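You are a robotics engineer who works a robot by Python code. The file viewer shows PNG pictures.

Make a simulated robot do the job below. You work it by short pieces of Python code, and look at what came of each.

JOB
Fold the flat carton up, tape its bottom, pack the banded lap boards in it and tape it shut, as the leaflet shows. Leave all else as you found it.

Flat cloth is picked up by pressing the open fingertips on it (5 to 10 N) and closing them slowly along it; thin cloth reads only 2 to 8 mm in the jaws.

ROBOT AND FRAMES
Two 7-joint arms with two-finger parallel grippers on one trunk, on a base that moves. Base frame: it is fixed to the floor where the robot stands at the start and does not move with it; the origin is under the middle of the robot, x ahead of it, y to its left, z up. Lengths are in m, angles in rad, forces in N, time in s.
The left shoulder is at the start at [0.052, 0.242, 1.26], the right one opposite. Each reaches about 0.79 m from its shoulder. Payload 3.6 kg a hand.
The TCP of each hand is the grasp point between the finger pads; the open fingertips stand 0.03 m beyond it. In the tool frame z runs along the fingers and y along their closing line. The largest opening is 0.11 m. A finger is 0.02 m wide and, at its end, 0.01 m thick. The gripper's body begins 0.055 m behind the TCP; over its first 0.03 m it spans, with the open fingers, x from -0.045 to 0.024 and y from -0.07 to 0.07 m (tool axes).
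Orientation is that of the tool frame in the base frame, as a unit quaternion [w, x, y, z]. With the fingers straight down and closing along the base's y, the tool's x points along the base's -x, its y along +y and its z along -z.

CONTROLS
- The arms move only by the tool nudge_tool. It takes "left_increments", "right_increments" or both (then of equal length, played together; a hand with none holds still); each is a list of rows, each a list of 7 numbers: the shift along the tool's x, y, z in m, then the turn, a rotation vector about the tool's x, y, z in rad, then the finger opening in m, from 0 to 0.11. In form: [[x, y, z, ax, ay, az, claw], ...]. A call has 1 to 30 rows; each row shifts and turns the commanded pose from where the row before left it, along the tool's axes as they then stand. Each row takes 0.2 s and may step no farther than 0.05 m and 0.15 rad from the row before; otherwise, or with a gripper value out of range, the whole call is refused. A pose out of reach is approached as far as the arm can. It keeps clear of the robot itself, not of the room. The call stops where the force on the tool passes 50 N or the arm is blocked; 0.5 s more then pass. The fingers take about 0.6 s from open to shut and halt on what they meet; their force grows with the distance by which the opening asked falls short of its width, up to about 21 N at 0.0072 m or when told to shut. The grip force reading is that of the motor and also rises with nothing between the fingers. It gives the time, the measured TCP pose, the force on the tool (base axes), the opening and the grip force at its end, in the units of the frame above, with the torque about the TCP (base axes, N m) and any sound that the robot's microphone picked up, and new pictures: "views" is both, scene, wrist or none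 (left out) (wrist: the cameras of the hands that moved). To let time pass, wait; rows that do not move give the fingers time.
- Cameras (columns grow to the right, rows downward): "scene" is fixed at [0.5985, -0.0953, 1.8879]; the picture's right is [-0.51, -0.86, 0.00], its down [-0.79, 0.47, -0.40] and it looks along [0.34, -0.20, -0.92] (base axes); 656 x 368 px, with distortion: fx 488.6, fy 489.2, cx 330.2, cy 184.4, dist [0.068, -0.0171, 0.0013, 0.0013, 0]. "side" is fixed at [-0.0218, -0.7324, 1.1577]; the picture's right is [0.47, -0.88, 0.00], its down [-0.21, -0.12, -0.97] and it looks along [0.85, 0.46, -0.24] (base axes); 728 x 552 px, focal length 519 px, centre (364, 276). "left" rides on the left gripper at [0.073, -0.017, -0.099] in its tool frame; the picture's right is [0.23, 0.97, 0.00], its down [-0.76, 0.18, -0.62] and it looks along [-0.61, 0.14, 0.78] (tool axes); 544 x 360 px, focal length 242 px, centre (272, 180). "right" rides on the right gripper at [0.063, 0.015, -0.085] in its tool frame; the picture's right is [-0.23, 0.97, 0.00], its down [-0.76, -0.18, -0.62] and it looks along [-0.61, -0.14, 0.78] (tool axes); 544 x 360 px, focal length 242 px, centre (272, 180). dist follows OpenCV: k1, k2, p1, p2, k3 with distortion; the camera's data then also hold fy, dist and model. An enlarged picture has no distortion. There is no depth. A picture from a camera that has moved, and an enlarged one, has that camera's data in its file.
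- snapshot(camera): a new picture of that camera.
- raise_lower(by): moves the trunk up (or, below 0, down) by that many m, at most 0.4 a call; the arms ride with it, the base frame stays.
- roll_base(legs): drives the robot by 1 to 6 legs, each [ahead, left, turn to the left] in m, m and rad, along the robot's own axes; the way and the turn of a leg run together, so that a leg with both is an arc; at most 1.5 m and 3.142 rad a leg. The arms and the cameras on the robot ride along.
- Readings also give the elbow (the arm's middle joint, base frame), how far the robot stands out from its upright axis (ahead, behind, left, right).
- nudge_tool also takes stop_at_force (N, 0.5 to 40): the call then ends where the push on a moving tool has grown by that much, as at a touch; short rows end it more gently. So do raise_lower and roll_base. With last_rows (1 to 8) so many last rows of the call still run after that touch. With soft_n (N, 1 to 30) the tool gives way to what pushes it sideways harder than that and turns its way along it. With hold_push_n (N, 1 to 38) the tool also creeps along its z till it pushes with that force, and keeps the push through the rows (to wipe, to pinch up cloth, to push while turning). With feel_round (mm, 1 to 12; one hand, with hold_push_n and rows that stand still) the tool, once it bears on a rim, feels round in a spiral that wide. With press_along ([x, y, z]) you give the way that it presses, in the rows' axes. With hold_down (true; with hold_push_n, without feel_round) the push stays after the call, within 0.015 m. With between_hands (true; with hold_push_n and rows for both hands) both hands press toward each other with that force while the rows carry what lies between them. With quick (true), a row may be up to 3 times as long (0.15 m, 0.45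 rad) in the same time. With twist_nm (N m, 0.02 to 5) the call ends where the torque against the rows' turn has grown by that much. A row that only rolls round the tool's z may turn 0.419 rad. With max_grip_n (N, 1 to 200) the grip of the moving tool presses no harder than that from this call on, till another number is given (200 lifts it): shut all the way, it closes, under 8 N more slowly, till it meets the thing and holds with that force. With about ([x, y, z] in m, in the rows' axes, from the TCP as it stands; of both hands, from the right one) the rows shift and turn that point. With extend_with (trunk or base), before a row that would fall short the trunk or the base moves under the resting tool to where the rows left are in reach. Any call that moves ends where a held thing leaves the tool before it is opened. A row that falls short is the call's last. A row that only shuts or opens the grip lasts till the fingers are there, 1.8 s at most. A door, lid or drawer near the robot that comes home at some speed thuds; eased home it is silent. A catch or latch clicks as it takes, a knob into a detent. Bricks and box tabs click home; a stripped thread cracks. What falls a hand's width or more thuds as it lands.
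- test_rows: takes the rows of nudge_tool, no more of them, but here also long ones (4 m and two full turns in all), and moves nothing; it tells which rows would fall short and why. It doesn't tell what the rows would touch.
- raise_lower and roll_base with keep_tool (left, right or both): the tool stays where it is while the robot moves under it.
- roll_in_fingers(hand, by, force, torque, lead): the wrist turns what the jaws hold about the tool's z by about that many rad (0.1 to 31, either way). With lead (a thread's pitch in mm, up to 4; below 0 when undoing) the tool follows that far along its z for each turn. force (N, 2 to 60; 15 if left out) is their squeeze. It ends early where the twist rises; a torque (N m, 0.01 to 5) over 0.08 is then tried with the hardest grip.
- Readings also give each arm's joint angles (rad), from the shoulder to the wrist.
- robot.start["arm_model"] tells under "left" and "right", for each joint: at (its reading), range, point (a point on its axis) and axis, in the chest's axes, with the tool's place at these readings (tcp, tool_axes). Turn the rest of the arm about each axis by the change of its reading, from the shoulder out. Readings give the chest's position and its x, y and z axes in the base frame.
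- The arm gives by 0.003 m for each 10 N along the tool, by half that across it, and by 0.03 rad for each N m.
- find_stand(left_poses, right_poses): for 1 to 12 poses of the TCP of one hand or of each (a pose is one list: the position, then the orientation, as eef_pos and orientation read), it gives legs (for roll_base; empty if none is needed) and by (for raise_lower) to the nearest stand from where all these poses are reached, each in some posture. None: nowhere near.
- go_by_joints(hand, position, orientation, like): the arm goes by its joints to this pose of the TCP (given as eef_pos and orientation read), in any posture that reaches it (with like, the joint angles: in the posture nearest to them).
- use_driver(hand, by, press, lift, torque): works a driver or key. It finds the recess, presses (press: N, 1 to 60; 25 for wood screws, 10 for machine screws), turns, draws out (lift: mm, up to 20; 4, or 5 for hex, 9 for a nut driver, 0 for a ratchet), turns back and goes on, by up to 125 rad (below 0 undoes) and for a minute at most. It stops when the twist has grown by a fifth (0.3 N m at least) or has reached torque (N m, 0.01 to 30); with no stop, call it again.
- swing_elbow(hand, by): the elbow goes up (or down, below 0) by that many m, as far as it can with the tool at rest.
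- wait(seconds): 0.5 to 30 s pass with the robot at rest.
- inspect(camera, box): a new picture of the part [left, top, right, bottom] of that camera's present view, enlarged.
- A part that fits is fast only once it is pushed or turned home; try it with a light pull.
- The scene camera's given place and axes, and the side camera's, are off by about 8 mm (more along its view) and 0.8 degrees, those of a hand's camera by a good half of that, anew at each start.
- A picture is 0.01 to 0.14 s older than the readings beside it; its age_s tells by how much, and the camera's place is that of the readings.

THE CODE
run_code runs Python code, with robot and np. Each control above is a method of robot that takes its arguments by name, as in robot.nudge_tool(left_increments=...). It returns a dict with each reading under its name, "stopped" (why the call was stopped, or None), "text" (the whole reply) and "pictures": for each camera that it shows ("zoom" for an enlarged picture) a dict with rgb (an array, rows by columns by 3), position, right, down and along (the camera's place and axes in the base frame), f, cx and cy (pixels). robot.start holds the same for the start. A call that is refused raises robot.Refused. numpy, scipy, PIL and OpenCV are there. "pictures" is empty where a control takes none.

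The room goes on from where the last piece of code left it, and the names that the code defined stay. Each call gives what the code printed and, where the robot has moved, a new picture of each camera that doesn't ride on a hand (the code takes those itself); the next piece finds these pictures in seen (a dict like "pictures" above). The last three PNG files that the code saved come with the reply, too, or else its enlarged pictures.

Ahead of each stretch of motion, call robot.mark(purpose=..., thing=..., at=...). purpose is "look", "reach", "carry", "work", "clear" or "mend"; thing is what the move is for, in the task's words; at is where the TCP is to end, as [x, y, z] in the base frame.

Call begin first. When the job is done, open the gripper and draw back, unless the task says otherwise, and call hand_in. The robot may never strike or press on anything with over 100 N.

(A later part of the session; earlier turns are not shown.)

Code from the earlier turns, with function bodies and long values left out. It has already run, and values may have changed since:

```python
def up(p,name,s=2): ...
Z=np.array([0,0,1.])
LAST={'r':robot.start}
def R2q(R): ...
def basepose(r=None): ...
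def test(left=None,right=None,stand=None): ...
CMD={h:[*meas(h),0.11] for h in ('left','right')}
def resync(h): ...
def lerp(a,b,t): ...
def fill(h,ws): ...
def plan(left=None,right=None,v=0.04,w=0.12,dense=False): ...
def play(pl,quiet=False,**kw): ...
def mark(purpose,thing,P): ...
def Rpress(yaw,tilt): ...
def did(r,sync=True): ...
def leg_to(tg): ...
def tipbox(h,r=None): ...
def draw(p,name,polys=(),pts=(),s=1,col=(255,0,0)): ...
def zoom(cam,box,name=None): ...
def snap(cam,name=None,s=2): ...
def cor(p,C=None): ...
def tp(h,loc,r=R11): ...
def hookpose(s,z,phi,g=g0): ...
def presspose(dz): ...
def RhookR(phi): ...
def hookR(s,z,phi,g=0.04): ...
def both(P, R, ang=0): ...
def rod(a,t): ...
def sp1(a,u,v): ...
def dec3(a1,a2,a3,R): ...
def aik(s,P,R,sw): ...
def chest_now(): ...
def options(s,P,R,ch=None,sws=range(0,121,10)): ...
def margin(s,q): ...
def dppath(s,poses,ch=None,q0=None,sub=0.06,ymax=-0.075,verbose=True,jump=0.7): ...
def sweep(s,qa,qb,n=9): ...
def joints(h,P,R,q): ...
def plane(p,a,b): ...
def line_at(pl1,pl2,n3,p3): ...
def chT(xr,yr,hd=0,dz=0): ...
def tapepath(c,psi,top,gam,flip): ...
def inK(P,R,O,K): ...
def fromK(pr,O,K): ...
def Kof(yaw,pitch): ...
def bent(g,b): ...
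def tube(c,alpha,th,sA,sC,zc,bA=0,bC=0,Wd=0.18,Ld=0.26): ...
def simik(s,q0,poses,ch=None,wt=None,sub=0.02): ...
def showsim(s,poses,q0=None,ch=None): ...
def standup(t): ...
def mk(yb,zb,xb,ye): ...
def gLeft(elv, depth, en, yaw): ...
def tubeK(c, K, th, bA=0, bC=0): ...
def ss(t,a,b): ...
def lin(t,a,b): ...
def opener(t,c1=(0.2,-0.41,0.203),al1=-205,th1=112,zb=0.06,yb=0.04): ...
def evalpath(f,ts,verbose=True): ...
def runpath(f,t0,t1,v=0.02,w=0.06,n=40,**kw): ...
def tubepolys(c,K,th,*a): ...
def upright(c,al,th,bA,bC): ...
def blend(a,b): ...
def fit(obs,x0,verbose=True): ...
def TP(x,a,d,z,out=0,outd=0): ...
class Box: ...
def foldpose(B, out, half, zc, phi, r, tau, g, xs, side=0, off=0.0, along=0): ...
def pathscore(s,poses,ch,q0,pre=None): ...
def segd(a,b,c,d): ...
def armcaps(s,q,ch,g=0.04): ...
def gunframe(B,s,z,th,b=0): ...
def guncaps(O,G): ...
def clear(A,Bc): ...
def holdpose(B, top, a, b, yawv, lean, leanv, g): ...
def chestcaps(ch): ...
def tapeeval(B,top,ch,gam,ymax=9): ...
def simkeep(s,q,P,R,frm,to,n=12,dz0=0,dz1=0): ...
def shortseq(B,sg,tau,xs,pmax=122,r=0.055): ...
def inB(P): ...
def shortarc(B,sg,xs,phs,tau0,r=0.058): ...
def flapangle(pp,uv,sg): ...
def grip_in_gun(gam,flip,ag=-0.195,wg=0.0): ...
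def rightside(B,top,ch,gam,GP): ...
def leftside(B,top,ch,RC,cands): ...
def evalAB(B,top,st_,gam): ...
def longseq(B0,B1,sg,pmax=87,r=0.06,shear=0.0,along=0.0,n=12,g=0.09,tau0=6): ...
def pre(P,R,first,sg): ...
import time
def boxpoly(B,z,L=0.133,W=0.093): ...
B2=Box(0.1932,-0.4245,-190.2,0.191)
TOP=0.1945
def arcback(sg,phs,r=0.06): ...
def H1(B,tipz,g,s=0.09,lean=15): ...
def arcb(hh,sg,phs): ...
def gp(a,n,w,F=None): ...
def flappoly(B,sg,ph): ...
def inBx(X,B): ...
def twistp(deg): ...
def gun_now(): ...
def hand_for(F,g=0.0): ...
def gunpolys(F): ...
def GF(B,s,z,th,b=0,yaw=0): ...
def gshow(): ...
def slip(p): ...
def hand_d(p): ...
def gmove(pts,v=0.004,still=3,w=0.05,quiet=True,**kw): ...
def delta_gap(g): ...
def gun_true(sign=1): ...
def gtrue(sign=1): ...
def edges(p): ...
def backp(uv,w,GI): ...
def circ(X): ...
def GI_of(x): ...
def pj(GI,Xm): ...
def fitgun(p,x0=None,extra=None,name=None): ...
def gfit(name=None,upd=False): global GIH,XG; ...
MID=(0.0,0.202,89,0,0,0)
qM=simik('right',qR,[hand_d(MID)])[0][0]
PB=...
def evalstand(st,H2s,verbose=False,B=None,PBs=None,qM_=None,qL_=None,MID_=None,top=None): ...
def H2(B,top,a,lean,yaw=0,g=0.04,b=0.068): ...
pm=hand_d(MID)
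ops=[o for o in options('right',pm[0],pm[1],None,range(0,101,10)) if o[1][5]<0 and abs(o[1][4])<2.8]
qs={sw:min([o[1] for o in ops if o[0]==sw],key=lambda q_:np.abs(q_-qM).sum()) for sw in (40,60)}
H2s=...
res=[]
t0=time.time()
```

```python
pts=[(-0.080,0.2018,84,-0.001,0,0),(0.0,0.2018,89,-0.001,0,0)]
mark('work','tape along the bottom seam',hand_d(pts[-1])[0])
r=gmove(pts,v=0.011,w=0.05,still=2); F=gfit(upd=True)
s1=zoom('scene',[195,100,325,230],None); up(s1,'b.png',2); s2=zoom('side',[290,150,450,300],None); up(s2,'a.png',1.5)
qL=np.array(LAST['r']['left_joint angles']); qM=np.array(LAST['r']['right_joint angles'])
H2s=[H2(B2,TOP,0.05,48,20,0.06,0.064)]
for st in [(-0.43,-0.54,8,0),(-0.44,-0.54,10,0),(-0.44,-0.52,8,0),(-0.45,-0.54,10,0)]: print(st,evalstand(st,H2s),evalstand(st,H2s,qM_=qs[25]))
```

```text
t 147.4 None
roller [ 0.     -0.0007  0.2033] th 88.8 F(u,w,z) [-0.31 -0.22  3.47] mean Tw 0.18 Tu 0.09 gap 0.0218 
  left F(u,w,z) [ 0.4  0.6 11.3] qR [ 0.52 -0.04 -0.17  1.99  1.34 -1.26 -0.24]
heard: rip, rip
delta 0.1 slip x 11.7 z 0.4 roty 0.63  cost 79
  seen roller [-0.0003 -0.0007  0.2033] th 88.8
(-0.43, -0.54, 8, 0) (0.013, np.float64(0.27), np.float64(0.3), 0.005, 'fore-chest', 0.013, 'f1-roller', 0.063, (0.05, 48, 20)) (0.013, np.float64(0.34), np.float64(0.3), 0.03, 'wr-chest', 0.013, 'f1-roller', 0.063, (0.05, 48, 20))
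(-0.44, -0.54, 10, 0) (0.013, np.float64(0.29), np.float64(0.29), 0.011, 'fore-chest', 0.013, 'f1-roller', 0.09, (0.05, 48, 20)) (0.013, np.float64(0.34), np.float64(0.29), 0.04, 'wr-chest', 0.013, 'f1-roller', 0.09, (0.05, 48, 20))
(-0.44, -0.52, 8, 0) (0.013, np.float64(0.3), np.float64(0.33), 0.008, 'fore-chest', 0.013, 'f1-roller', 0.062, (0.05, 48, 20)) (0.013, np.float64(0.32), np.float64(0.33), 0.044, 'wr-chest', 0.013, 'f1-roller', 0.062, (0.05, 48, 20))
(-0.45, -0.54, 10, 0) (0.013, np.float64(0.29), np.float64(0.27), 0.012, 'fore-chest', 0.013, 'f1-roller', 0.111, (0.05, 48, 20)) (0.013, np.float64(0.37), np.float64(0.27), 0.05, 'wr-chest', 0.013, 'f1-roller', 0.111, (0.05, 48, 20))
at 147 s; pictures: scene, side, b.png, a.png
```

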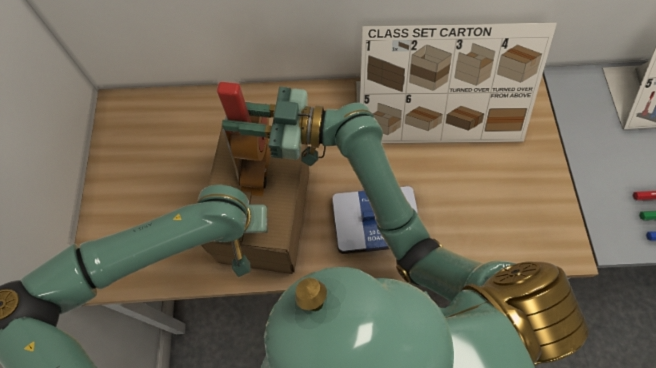

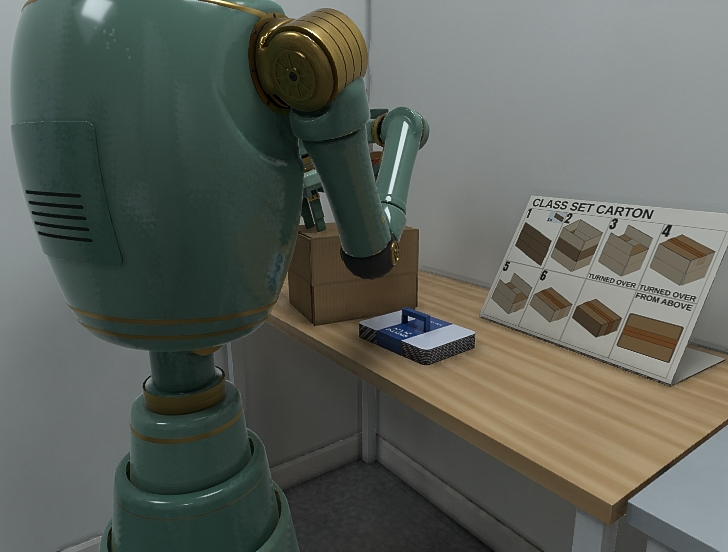

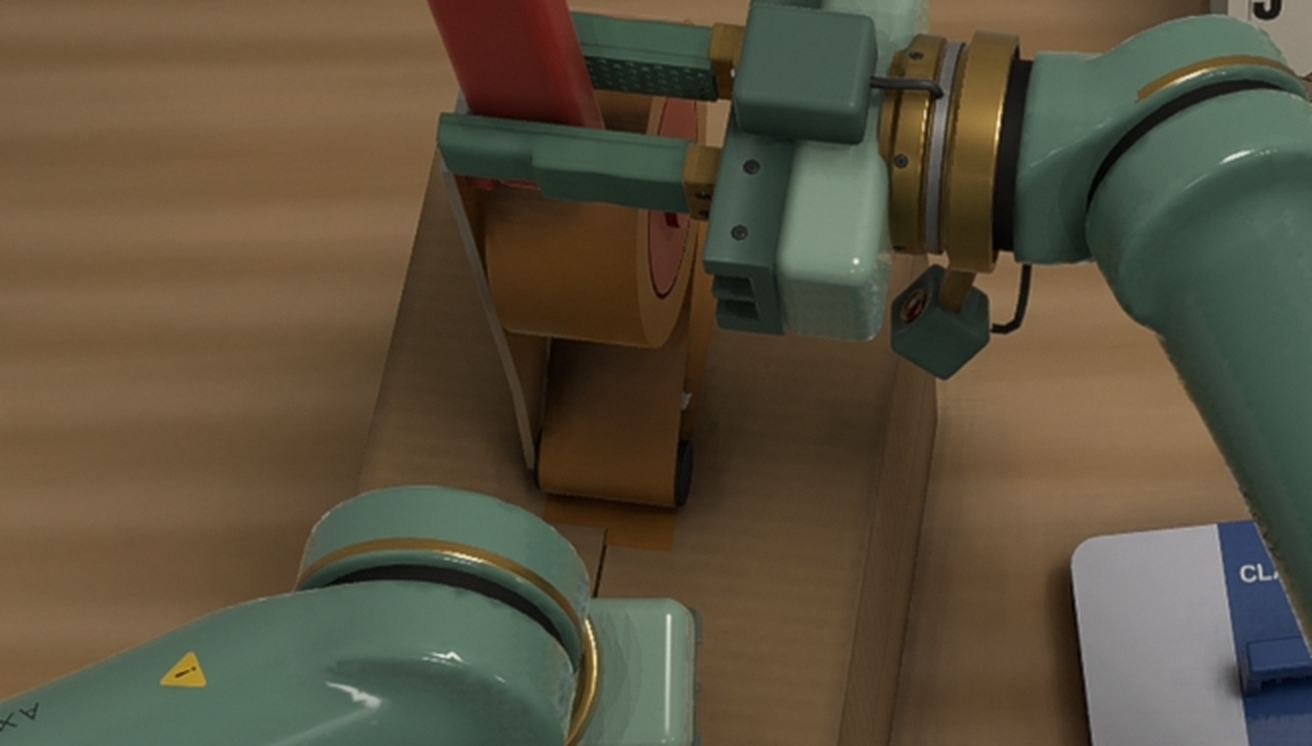

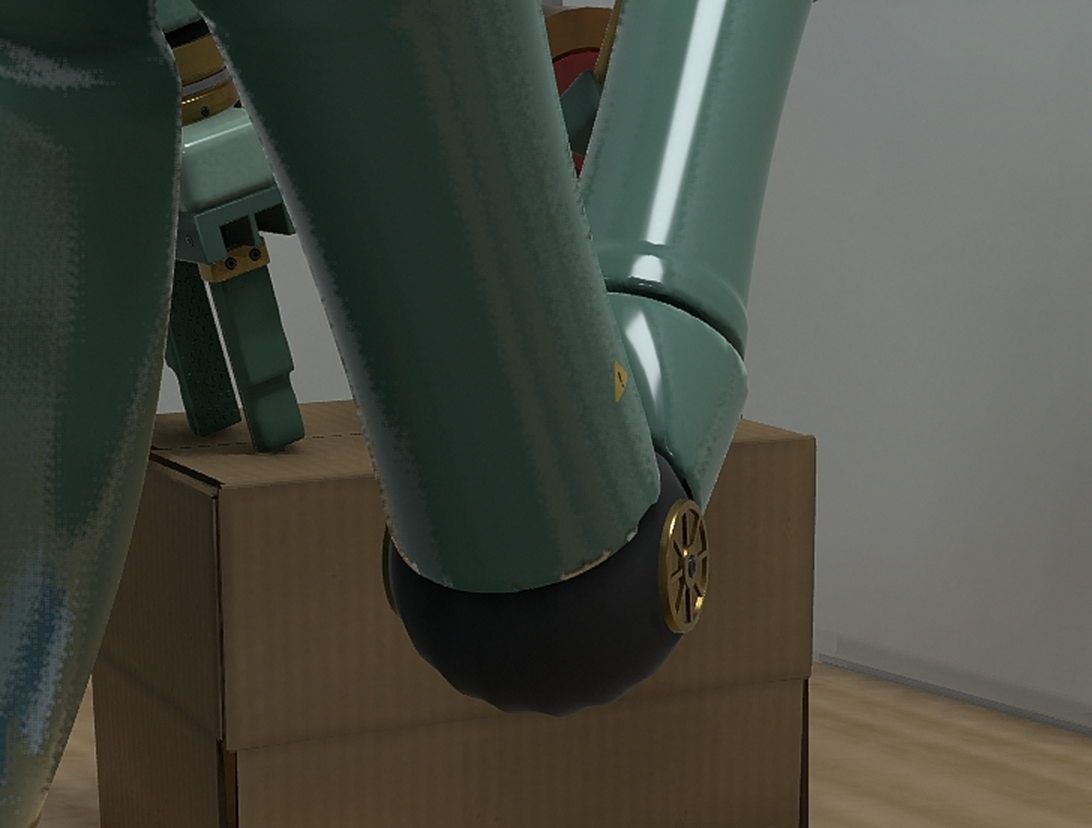

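```python
def guncaps(O,G):
    p=lambda a,n,w=0:O+G@[a,n,w]
    c=[('handle',p(-0.275,0.029),p(-0.18,0.029),0.019),('roller',p(0,0,-.016),p(0,0,.016),0.015),('plate',p(0,0.005,-0.028),p(-0.178,0.015,-0.028),0.008)]
    for t in np.linspace(0,6.283,6,endpoint=False): a,n=-0.105+0.036*np.cos(t),0.058+0.036*np.sin(t); c.append(('roll',p(a,n,-0.012),p(a,n,0.012),0.022))
    return c
h2=H2(B2,0.193,0.05,48,20,0.06,0.064)[:3]
PL,RL,gL=CMD['left']
up1=(PL+0.016*Z,RL,gL); hov=(h2[0]+0.016*Z,h2[1],h2[2])
m1=lerp(up1,hov,0.35); m1=(m1[0]+0.012*B2.w+0.012*B2.u+0.012*Z,m1[1],0.05)
m2=lerp(up1,hov,0.7); m2=(m2[0]+0.012*B2.w+0.012*B2.u+0.012*Z,m2[1],0.06)
wl=[up1,m1,m2,hov]
ch=chest_now(); RC=armcaps('right',qM,ch,0.022)+guncaps(*gun_now())
pl_=plan(left=wl,v=[0.006,0.02,0.02,0.02],w=0.13,dense=True)
o=simik('left',qL,pl_['left'])
for p,oo in zip(pl_['left'],o):
    tips=[p[0]+p[1]@[sx*0.01,sy*(p[2]/2+0.01),0.03] for sx in(-1,1) for sy in (-1,1)]
    print(inBx(p[0],B2),'tipz %.3f'%min(t[2] for t in tips),np.round(oo[0],2),np.round(oo[1],2),np.round(oo[2],2),np.round(clear(armcaps('left',oo[0],ch,p[2]),RC)[0],3),clear(armcaps('left',oo[0],ch,p[2]),RC)[1])
ST2=(-0.445,-0.535,10)
for oo in simkeep('left',o[-1][0],hov[0],hov[1],basepose(),ST2,4): print('L',np.round(oo[0],2),np.round(oo[1],2),oo[3].round(4))
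oR=simkeep('right',qM,*CMD['right'][:2],basepose(),ST2,4)
for oo in oR: print('R',np.round(oo[0],2),np.round(oo[1],2),oo[3].round(4))
o2=showsim('right',[hand_d(p) for p in PB],oR[-1][0],chT(*ST2))
print([inBx(t,B2) for t in tips])
```

```text
[ 0.0977 -0.0012  0.2268] tipz 0.195 [ 1.57  0.46 -1.71  1.99  1.66 -1.58  1.61] [-0.1  -0.16  0.45] [ 0.05 -0.41  0.41] 0.043 wr-body
[ 0.0977 -0.0012  0.2326] tipz 0.201 [ 1.59  0.46 -1.71  2.    1.67 -1.59  1.61] [-0.1  -0.16  0.46] [ 0.05 -0.41  0.42] 0.043 wr-body
[0.0976 0.0004 0.2375] tipz 0.206 [ 1.6   0.46 -1.7   1.99  1.7  -1.59  1.62] [-0.1  -0.16  0.46] [ 0.05 -0.4   0.42] 0.044 wr-body
[0.0973 0.0078 0.2396] tipz 0.206 [ 1.6   0.48 -1.68  1.95  1.78 -1.57  1.65] [-0.1  -0.15  0.46] [ 0.06 -0.39  0.43] 0.051 wr-body
[0.0969 0.0152 0.2417] tipz 0.207 [ 1.6   0.51 -1.67  1.91  1.85 -1.55  1.67] [-0.11 -0.15  0.46] [ 0.07 -0.37  0.43] 0.048 wr-f1
[0.0965 0.0227 0.2438] tipz 0.208 [ 1.6   0.53 -1.66  1.87  1.92 -1.54  1.7 ] [-0.11 -0.14  0.46] [ 0.08 -0.36  0.43] 0.048 wr-f1
[0.0962 0.0301 0.2458] tipz 0.209 [ 1.6   0.55 -1.65  1.83  1.99 -1.53  1.72] [-0.11 -0.14  0.46] [ 0.09 -0.34  0.43] 0.051 body-roll
[0.0958 0.0375 0.2479] tipz 0.210 [ 1.59  0.57 -1.64  1.79  2.05 -1.51  1.75] [-0.12 -0.13  0.46] [ 0.09 -0.33  0.43] 0.045 body-plate
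[0.0943 0.0438 0.2489] tipz 0.210 [ 1.59  0.58 -1.63  1.75  2.12 -1.5   1.78] [-0.12 -0.13  0.46] [ 0.1  -0.31  0.43] 0.04 body-plate
[0.0919 0.0491 0.2488] tipz 0.209 [ 1.58  0.59 -1.62  1.71  2.18 -1.48  1.81] [-0.13 -0.13  0.46] [ 0.11 -0.3   0.43] 0.037 body-plate
[0.0894 0.0544 0.2488] tipz 0.208 [ 1.57  0.6  -1.62  1.66  2.24 -1.47  1.84] [-0.13 -0.13  0.45] [ 0.11 -0.28  0.42] 0.037 body-plate
[0.0869 0.0598 0.2487] tipz 0.208 [ 1.55  0.61 -1.61  1.62  2.29 -1.45  1.87] [-0.13 -0.13  0.45] [ 0.12 -0.27  0.42] 0.041 body-plate
[0.0844 0.0651 0.2487] tipz 0.209 [ 1.54  0.62 -1.61  1.58  2.35 -1.44  1.91] [-0.13 -0.12  0.45] [ 0.12 -0.25  0.41] 0.04 f2-plate
[0.082  0.0704 0.2487] tipz 0.210 [ 1.53  0.64 -1.6   1.55  2.4  -1.42  1.94] [-0.14 -0.12  0.44] [ 0.12 -0.24  0.41] 0.038 f2-plate
[0.0774 0.0736 0.2465] tipz 0.209 [ 1.51  0.64 -1.6   1.51  2.44 -1.39  1.98] [-0.14 -0.12  0.44] [ 0.13 -0.23  0.4 ] 0.036 f2-plate
[0.0724 0.0764 0.244 ] tipz 0.208 [ 1.49  0.64 -1.6   1.47  2.48 -1.36  2.02] [-0.14 -0.12  0.43] [ 0.13 -0.22  0.39] 0.035 f2-plate
[0.0675 0.0793 0.2415] tipz 0.208 [ 1.47  0.65 -1.59  1.44  2.52 -1.33  2.06] [-0.14 -0.12  0.43] [ 0.13 -0.21  0.38] 0.035 f2-plate
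[0.0626 0.0821 0.239 ] tipz 0.208 [ 1.45  0.65 -1.59  1.42  2.56 -1.29  2.1 ] [-0.14 -0.12  0.42] [ 0.13 -0.2   0.37] 0.037 f2-plate
[0.0576 0.0849 0.2365] tipz 0.209 [ 1.43  0.66 -1.58  1.4   2.59 -1.25  2.15] [-0.15 -0.12  0.42] [ 0.13 -0.19  0.36] 0.04 f2-plate
L [ 1.43  0.59 -1.57  1.27  2.6  -1.25  2.14] [-0.15 -0.12  0.42] 0.0
L [ 1.43  0.52 -1.56  1.13  2.62 -1.27  2.14] [-0.15 -0.13  0.42] 0.0
L [ 1.44  0.44 -1.55  0.95  2.65 -1.31  2.12] [-0.15 -0.14  0.42] 0.0
L [ 1.44  0.33 -1.53  0.71  2.7  -1.39  2.09] [-0.16 -0.16  0.42] 0.0
R [ 0.63 -0.01 -0.14  1.79  1.49 -1.26 -0.36] [-0.02 -0.74  0.23] 0.0
R [ 0.74 -0.   -0.13  1.58  1.61 -1.28 -0.49] [-0.04 -0.73  0.25] 0.0
R [ 0.88 -0.02 -0.11  1.32  1.72 -1.31 -0.63] [-0.06 -0.71  0.28] 0.0
R [ 1.05 -0.05 -0.07  0.97  1.83 -1.36 -0.81] [-0.09 -0.7   0.33] 0.0
r [ 0.71 -0.07 -0.2   1.63  1.61 -1.3  -0.65] m 0.33 elb [-0.15 -0.7   0.25] wr [ 0.07 -0.6   0.41] err 0.000
r [ 0.44 -0.11 -0.35  2.02  1.39 -1.28 -0.79] m 0.30 elb [-0.23 -0.7   0.2 ] wr [-0.04 -0.58  0.39] err 0.000
r [ 0.16 -0.09 -0.51  2.17  1.22 -1.14 -1.32] m 0.31 elb [-0.31 -0.71  0.17] wr [-0.12 -0.57  0.34] err 0.000
r [ 0.04  0.01 -0.61  2.12  1.2  -0.91 -1.98] m 0.39 elb [-0.34 -0.75  0.17] wr [-0.16 -0.56  0.28] err 0.000
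r [ 0.02  0.06 -0.63  2.    1.34 -0.78 -2.23] m 0.46 elb [-0.35 -0.77  0.17] wr [-0.16 -0.56  0.23] err 0.000
r [ 0.17  0.01 -0.52  2.04  1.33 -0.97 -1.56] m 0.41 elb [-0.3  -0.74  0.17] wr [-0.1  -0.57  0.29] err 0.000
r [ 0.32  0.   -0.44  1.96  1.42 -1.05 -1.25] m 0.41 elb [-0.26 -0.74  0.18] wr [-0.06 -0.58  0.32] err 0.000
r [ 0.26 -0.06 -0.48  2.12  1.27 -1.14 -0.82] m 0.34 elb [-0.28 -0.72  0.18] wr [-0.1  -0.57  0.35] err 0.000
[array([0.0147, 0.084 , 0.209 ]), array([0.0899, 0.0566, 0.209 ]), array([0.0101, 0.0714, 0.2239]), array([0.0853, 0.044 , 0.2239])]
at 147 s; pictures: none, as the robot has not moved
```

```python
h2=H2(B2,0.193,0.055,47,16,0.05,0.062)[:3]; hov=(h2[0]+0.014*Z,h2[1],h2[2])
m1=lerp(up1,hov,0.35); m1=(m1[0]+0.012*B2.w+0.012*B2.u+0.012*Z,m1[1],0.05)
m2=lerp(up1,hov,0.7); m2=(m2[0]+0.012*B2.w+0.012*B2.u+0.012*Z,m2[1],0.05)
up1=(up1[0],up1[1],0.044)
pl_=plan(left=[up1,m1,m2,hov],v=[0.006,0.02,0.02,0.02],w=0.145,dense=True)
pl_['left']=[(p[0],p[1],0.044 if i<4 else 0.05) for i,p in enumerate(pl_['left'])]
mark('reach','carton, to steady it for the near end',hov[0])
r=play(pl_); gshow()
s1=zoom('scene',[175,100,335,285],None); up(s1,'b.png',2); s2=zoom('side',[280,150,440,330],None); up(s2,'a.png',1.5); pl=snap('left','c.png')
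```

```text
t 151.3 stopped None
L P [ 0.1479 -0.3323  0.2342] dcmd [-0.1  0.4  0.6] [-0.3 -0.2  0.1] F [-0.2 -0.2  0.6] T [ 0.02 -0.    0.01] gap 0.0504 0.2
   q [ 1.44  0.64 -1.6   1.37  2.61 -1.31  2.12] elb [-0.14 -0.12  0.42]
R P [ 0.2167 -0.4372  0.4079] dcmd [-0.2 -0.3 -1.8] [0.1 0.  0.1] F [ 0.8 -0.5  5.7] T [-0.06  0.25 -0.02] gap 0.0218 21.2
   q [ 0.52 -0.04 -0.17  1.98  1.34 -1.26 -0.23] elb [ 0.01 -0.74  0.21]
base [-0.2772 -0.6168 22.8568] out [0.601, 0.303, 0.47, 0.297] chest [-0.244 -0.605  0.481] ["left joints allow a turn about the tool's z of: [6.109, -1.047]"]
roller [-0.0003 -0.001   0.2036] th 89.0 F(u,w,z) [-0.88 -0.35  5.7 ]  Tw 0.24 Tu 0.10 gap 0.0218
at 151 s; pictures: scene, side, b.png, a.png, c.png
```

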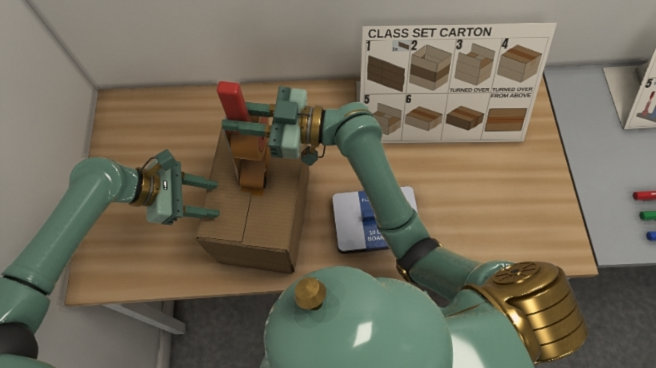

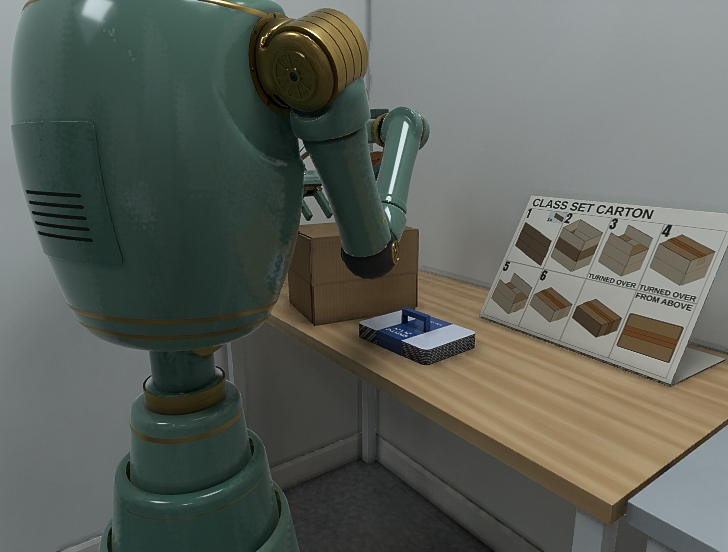

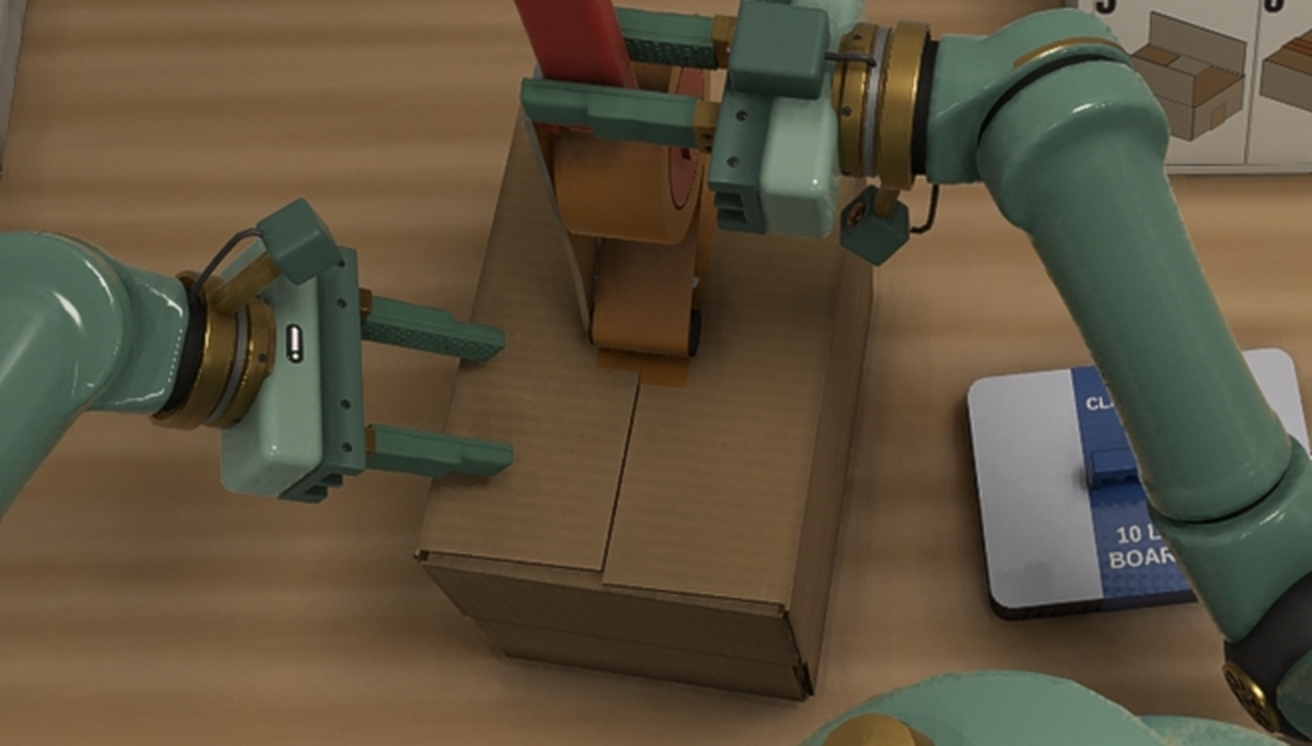

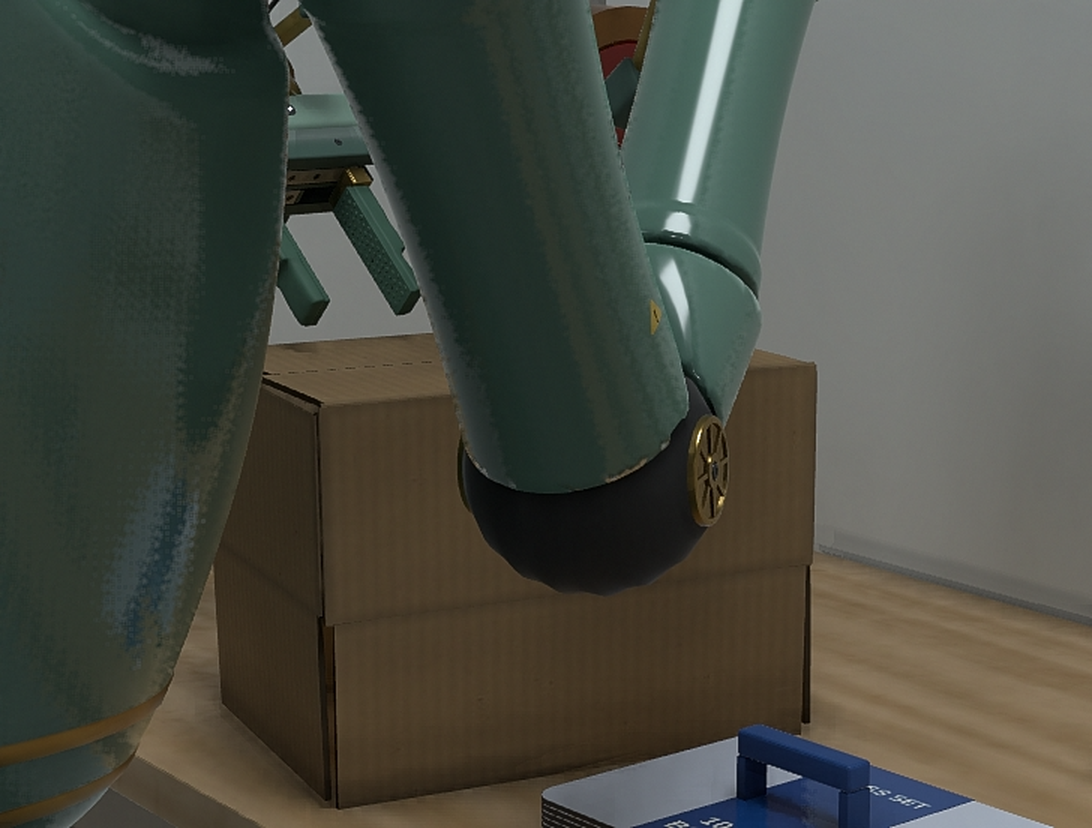

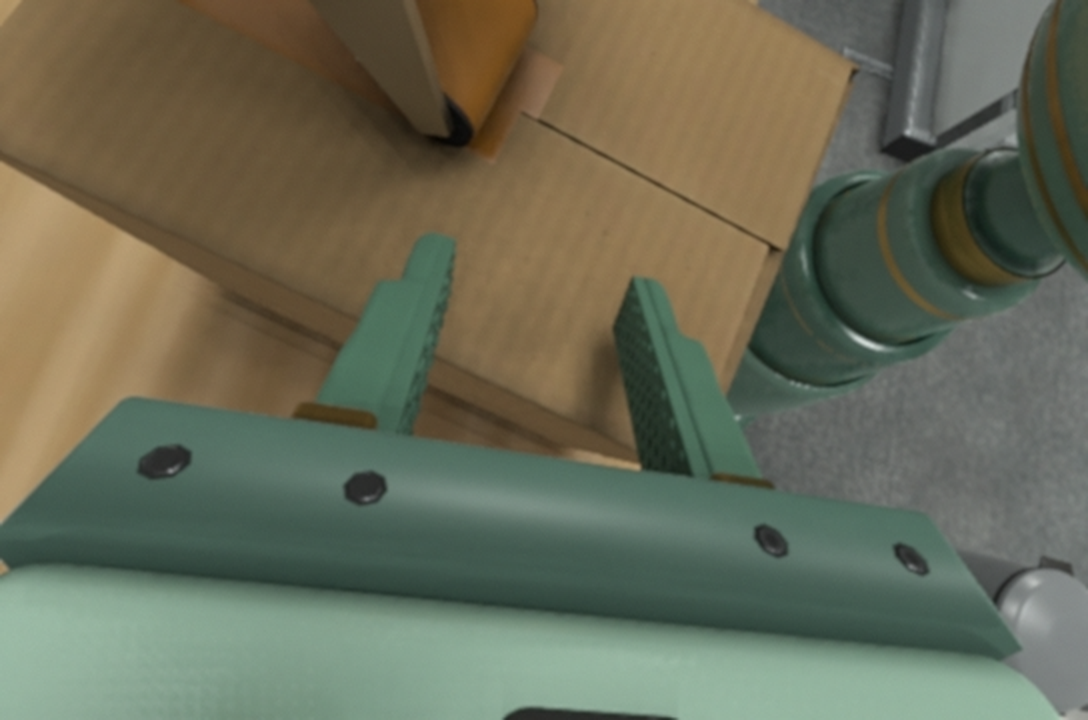

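```python
mark('work','tape along the bottom seam (step back for the near half)',hand_d((0.0,0.2095,87,-0.001,0,0))[0])
r=gmove([(0.0,0.2095,87,-0.001,0,0)],v=0.004,still=2)
fz=LAST['r']['right_mean force'][2]
if fz<-2.8:
    leg=leg_to(ST2); print(leg)
    r=robot.roll_base(legs=[leg],keep_tool='both'); did(r,sync=False); gshow()
s1=zoom('scene',[175,100,335,285],None); up(s1,'b.png',2); pl=snap('left','c.png')
```

```text
t 152.4 None
roller [-0.      0.0001  0.2107] th 86.9 F(u,w,z) [ 0.03 -0.17 -4.19] mean Tw 0.12 Tu 0.07 gap 0.0218 
  left F(u,w,z) [-0.1 -0.1 -0. ] qR [ 0.53 -0.04 -0.18  2.01  1.31 -1.27 -0.23]
[-0.13809061876117545, 0.1261582902779379, -0.22439427297268252]
t 156.7 stopped None
L P [ 0.1484 -0.3314  0.2354] dcmd [-0.6 -0.5 -0.6] [-0.3 -0.3 -0.1] F [-0.9 -0.2  0.1] T [-0.01 -0.02  0.01] gap 0.0504 0.1
   q [ 1.44  0.32 -1.52  0.68  2.7  -1.47  2.08] elb [-0.15 -0.17  0.42]
R P [ 0.2096 -0.4343  0.4155] dcmd [-0.1 -2.  -0.9] [ 0.1  0.1 -0.2] F [-0.5 -0.6 -4.6] T [-0.03  0.05  0.01] gap 0.0218 21.3
   q [ 1.03 -0.04 -0.1   1.06  1.81 -1.35 -0.78] elb [-0.09 -0.7   0.32]
base [-0.4417 -0.5358 10.1372] out [0.693, 0.326, 0.374, 0.297] chest [-0.409 -0.529  0.483] []
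roller [-0.0002  0.0007  0.2104] th 86.8 F(u,w,z) [ 0.39 -0.66 -4.6 ]  Tw 0.05 Tu 0.04 gap 0.0218
at 157 s; pictures: scene, side, b.png, c.png
```

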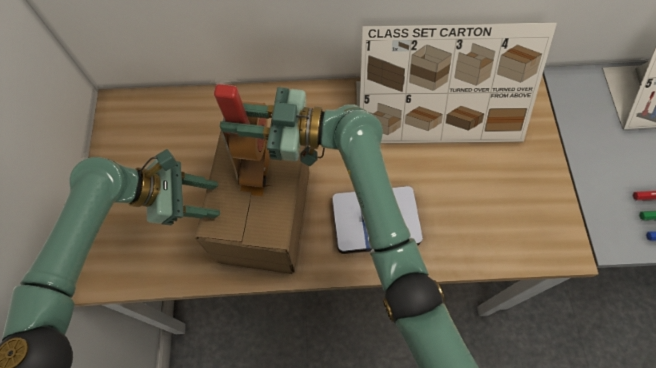

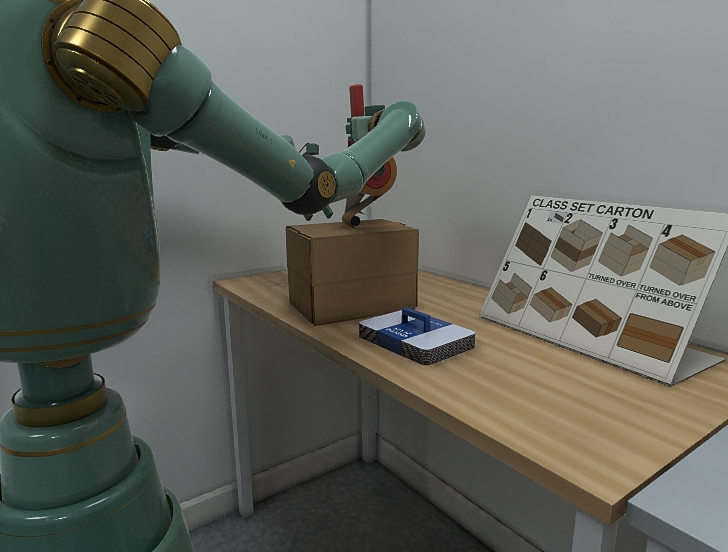

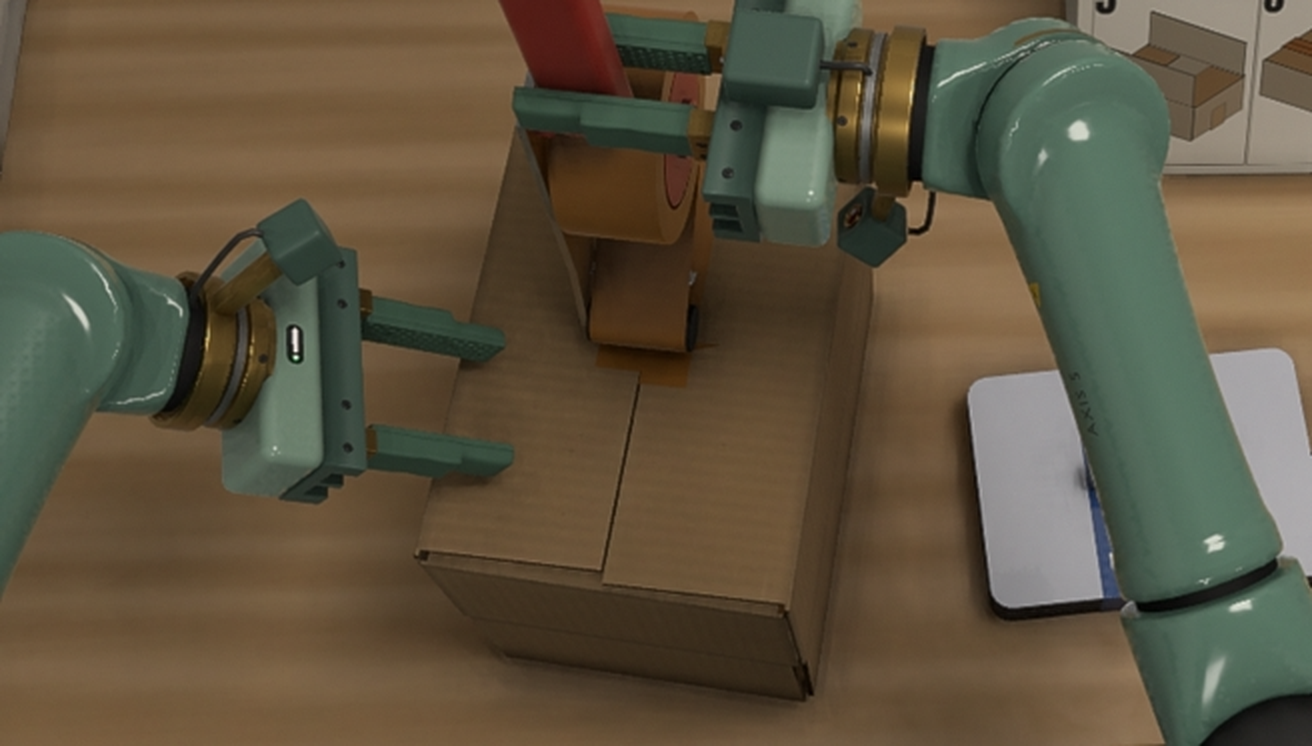

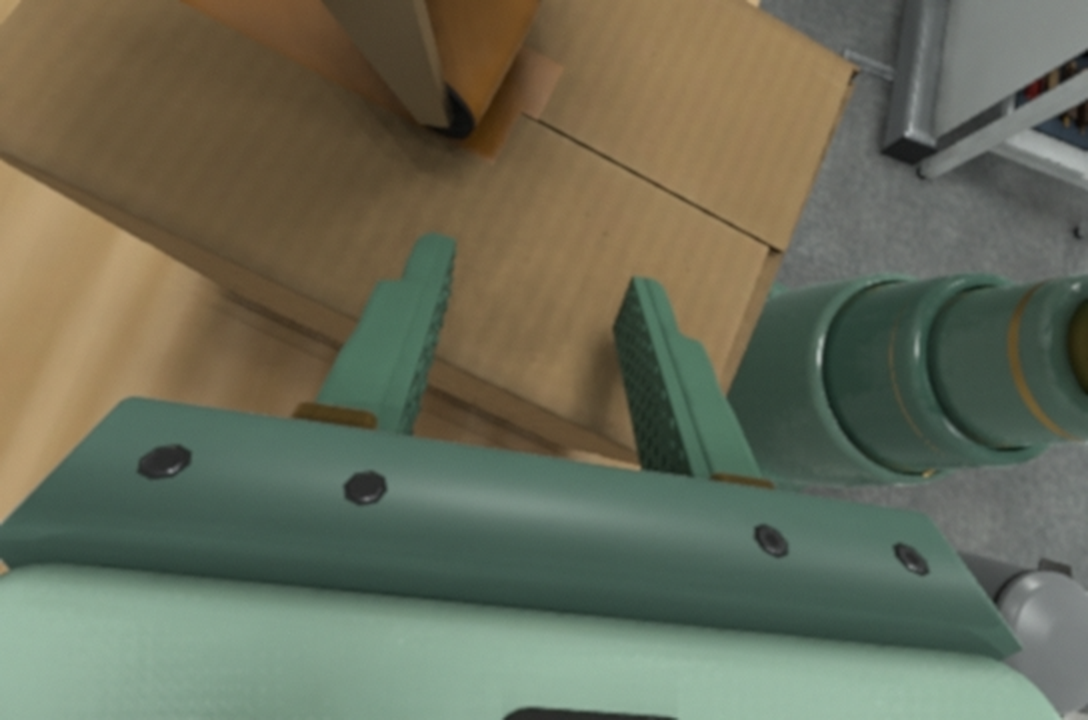

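```python
h2p=(h2[0]-0.0035*Z,h2[1],0.05)
pts=[(0.0,0.2018,87,-0.001,0,0),(0.07,0.2018,79,-0.001,0,0),(0.122,0.2008,64,-0.001,0,0)]
mark('work','tape along the bottom seam to the near edge',hand_d(pts[-1])[0])
pl_=plan(left=[h2p]*3,right=[hand_d(p) for p in pts],v=[0.005,0.014,0.014],w=0.05,dense=True)
for k_ in pl_: pl_[k_]+=[pl_[k_][-1]]*2
r=play(pl_); gshow(); print(r['text'].split('\n')[-1]); F=gfit(upd=True)
s2=zoom('side',[230,140,400,310],None); draw(s2,'a.png',gunpolys(F)[:2]+gunpolys(F)[-1:],s=1.5); s1=zoom('scene',[175,100,335,285],None); up(s1,'b.png',2); pl=snap('left','c.png')
```

```text
t 161.0 stopped None
L P [ 0.1478 -0.3323  0.2213] dcmd [ 0.1  0.4 -4. ] [ 0.2  0.1 -0.2] F [-0.4 -0.2  9.8] T [-0.13 -0.04  0.  ] gap 0.0504 0.0
   q [ 1.38  0.29 -1.37  0.64  2.59 -1.52  2.08] elb [-0.15 -0.18  0.4 ]
R P [ 0.0085 -0.4017  0.3984] dcmd [ 0.7  1.4 -1.7] [0.1 1.2 0.2] F [ 0.1 -0.4  5.1] T [-0.16 -0.46  0.03] gap 0.0218 20.8
   q [ 0.49 -0.08 -0.34  1.98  1.42 -1.26 -0.73] elb [-0.21 -0.71  0.2 ]
base [-0.4417 -0.5359 10.1372] out [0.682, 0.326, 0.37, 0.299] chest [-0.41  -0.53   0.483] ["left joints allow a turn about the tool's z of: [5.236, -0.873]", "right joints allow a turn about the tool's z of: [1.571, -2.269]", 'heard: rip, rip']
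roller [ 0.1184 -0.0022  0.2039] th 62.8 F(u,w,z) [-0.5  -0.27  4.86] mean Tw -0.48 Tu 0.08 gap 0.0218 
heard: rip, rip
delta 0.3 slip x 11.6 z 0.4 roty 0.63  cost 81
  seen roller [ 0.1172 -0.0022  0.2044] th 62.5
at 161 s; pictures: scene, side, a.png, b.png, c.png
```

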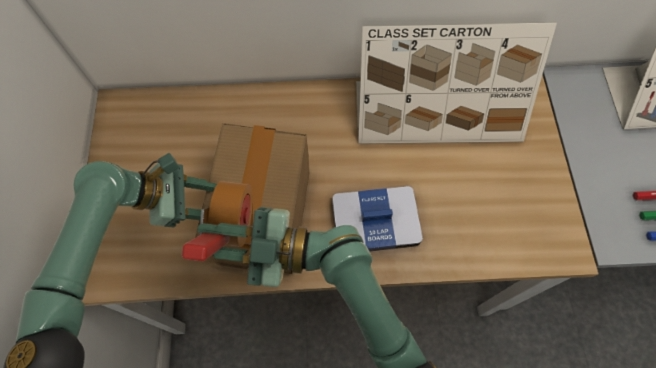

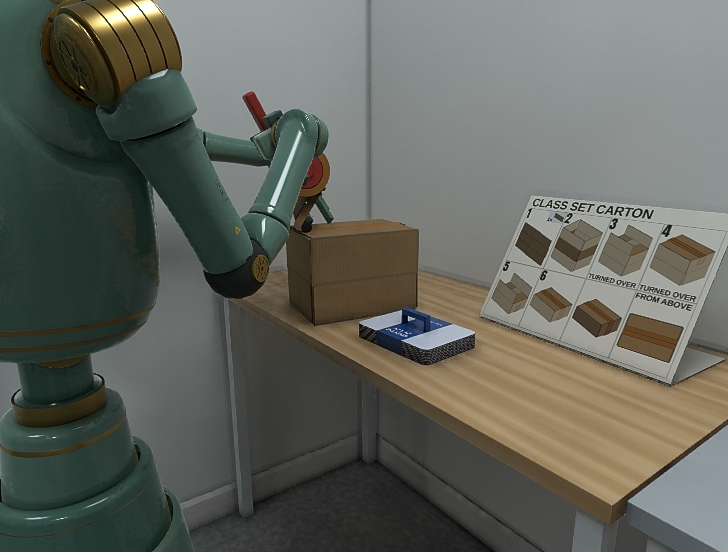

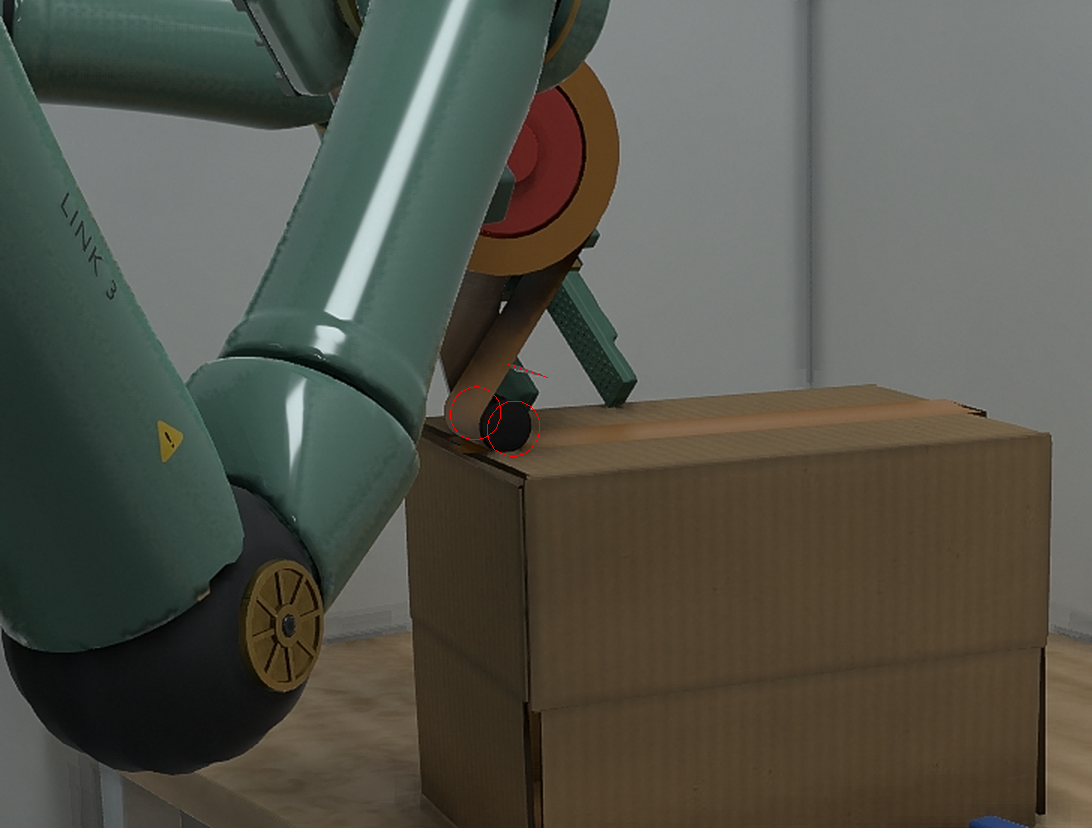

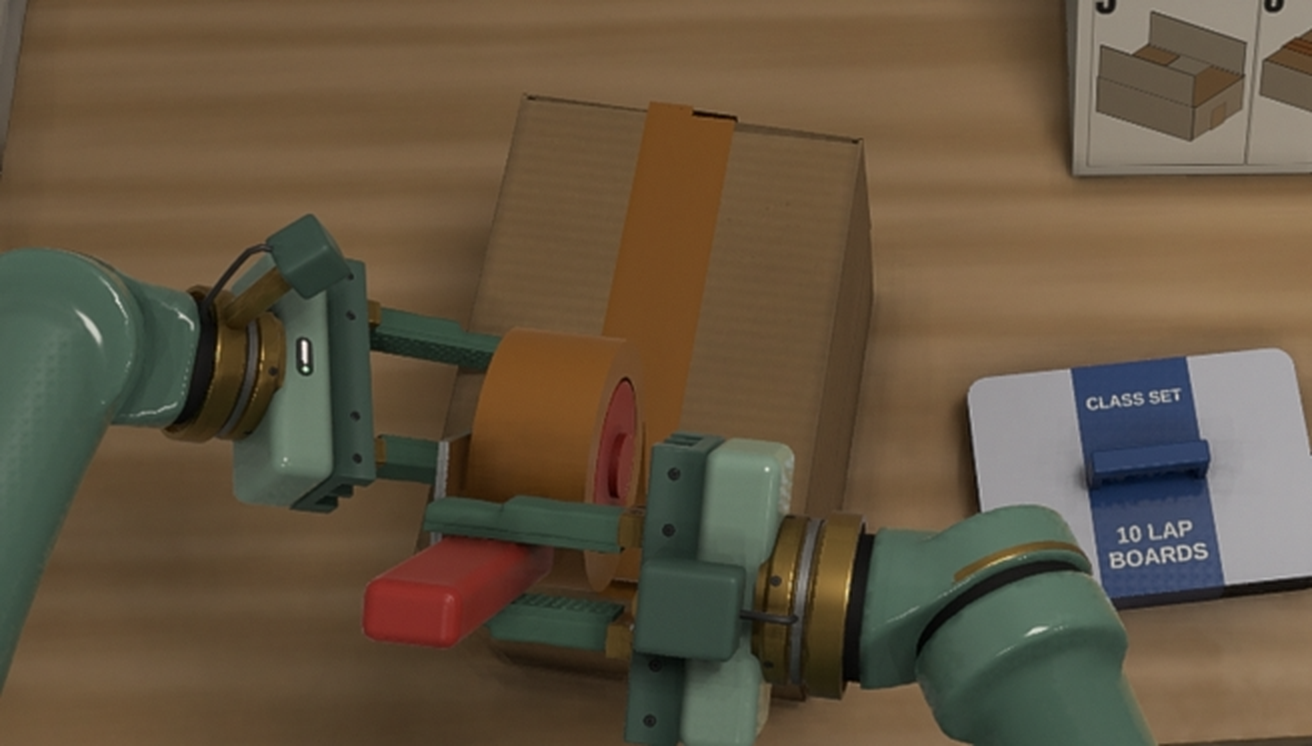

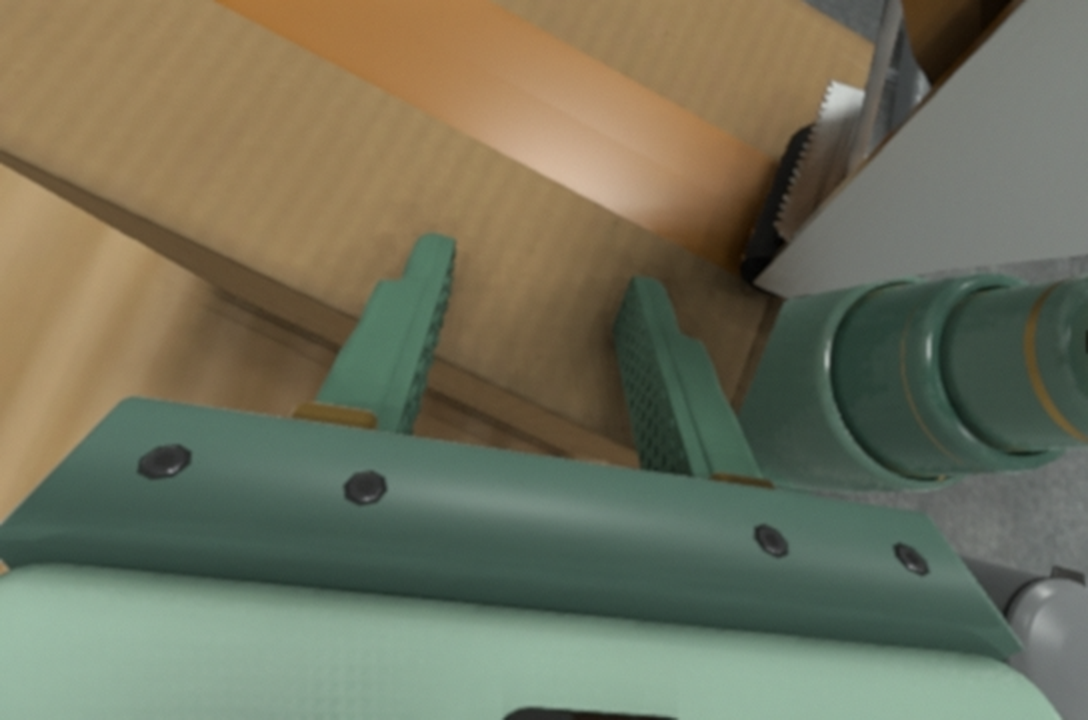

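```python
qR=np.array(LAST['r']['right_joint angles']); ch=chest_now(); LC=armcaps('left',np.array(LAST['r']['left_joint angles']),ch,0.05)
for thw,dl in ((12,-7),(17,-10)):
    P_=[(0.134,0.2000,50,0,-1,0),(0.143,0.196,34,0,-2,-1),(0.1465,0.186,thw+5,0,-2,dl/2),(0.1465,0.178,thw,0,-2,dl),(0.1465,0.135,thw,0,-2,dl),(0.1465,0.135,45,0,-2,-8),(0.149,0.135,60,0,-2,-12)]
    o=showsim('right',[hand_d(p) for p in P_])
    print([ (np.round(clear(armcaps('right',oo[0],ch,0.022)[1:],chestcaps(ch))[0],3),np.round(clear(guncaps(*GF(B2,*p[:5])),chestcaps(ch))[0],3),np.round(clear(guncaps(*GF(B2,*p[:5]))+armcaps('right',oo[0],ch,0.022),LC)[0],3)) for oo,p in zip(o,P_)])
    test(right=[hand_d(p) for p in P_])
```

```text
r [ 0.32 -0.1  -0.44  2.12  1.26 -1.21 -0.96] m 0.30 elb [-0.26 -0.7   0.19] wr [-0.08 -0.57  0.37] err 0.000
r [ 0.13 -0.08 -0.57  2.18  1.12 -1.06 -1.36] m 0.32 elb [-0.32 -0.72  0.17] wr [-0.14 -0.56  0.33] err 0.000
r [ 0.02  0.04 -0.69  2.12  1.08 -0.79 -1.91] m 0.40 elb [-0.35 -0.76  0.17] wr [-0.17 -0.55  0.27] err 0.000
r [ 0.02  0.09 -0.74  2.07  1.1  -0.66 -2.14] m 0.45 elb [-0.35 -0.77  0.17] wr [-0.18 -0.55  0.25] err 0.000
r [ 0.05  0.17 -0.81  1.94  1.25 -0.48 -2.37] m 0.57 elb [-0.33 -0.79  0.17] wr [-0.18 -0.55  0.21] err 0.000
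r [ 0.18  0.03 -0.57  2.06  1.22 -0.89 -1.43] m 0.43 elb [-0.3  -0.75  0.17] wr [-0.11 -0.57  0.3 ] err 0.000
r [ 0.3   0.02 -0.49  2.01  1.31 -0.98 -1.18] m 0.42 elb [-0.26 -0.74  0.18] wr [-0.07 -0.58  0.32] err 0.000
[(np.float64(0.04), np.float64(0.192), np.float64(0.034)), (np.float64(0.01), np.float64(0.148), np.float64(0.042)), (np.float64(0.004), np.float64(0.123), np.float64(0.048)), (np.float64(0.008), np.float64(0.12), np.float64(0.051)), (np.float64(0.021), np.float64(0.124), np.float64(0.075)), (np.float64(0.043), np.float64(0.174), np.float64(0.05)), (np.float64(0.067), np.float64(0.217), np.float64(0.035))]
every row is in reach
r [ 0.32 -0.1  -0.44  2.12  1.26 -1.21 -0.96] m 0.30 elb [-0.26 -0.7   0.19] wr [-0.08 -0.57  0.37] err 0.000
r [ 0.13 -0.08 -0.57  2.18  1.12 -1.06 -1.36] m 0.32 elb [-0.32 -0.72  0.17] wr [-0.14 -0.56  0.33] err 0.000
r [ 0.04  0.01 -0.66  2.14  1.08 -0.86 -1.79] m 0.37 elb [-0.34 -0.75  0.17] wr [-0.16 -0.55  0.29] err 0.000
r [ 0.03  0.07 -0.71  2.1   1.08 -0.73 -2.03] m 0.42 elb [-0.34 -0.77  0.17] wr [-0.17 -0.55  0.26] err 0.000
r [ 0.05  0.14 -0.76  1.98  1.21 -0.56 -2.25] m 0.53 elb [-0.34 -0.79  0.17] wr [-0.17 -0.55  0.22] err 0.000
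r [ 0.17  0.02 -0.56  2.06  1.23 -0.91 -1.44] m 0.42 elb [-0.3  -0.75  0.17] wr [-0.11 -0.57  0.3 ] err 0.000
r [ 0.3   0.01 -0.48  2.01  1.32 -0.99 -1.18] m 0.41 elb [-0.26 -0.74  0.18] wr [-0.07 -0.58  0.32] err 0.000
[(np.float64(0.04), np.float64(0.192), np.float64(0.034)), (np.float64(0.01), np.float64(0.148), np.float64(0.042)), (np.float64(0.005), np.float64(0.128), np.float64(0.048)), (np.float64(0.01), np.float64(0.124), np.float64(0.051)), (np.float64(0.021), np.float64(0.127), np.float64(0.075)), (np.float64(0.041), np.float64(0.174), np.float64(0.05)), (np.float64(0.064), np.float64(0.217), np.float64(0.035))]
every row is in reach
at 161 s; pictures: scene, side
```

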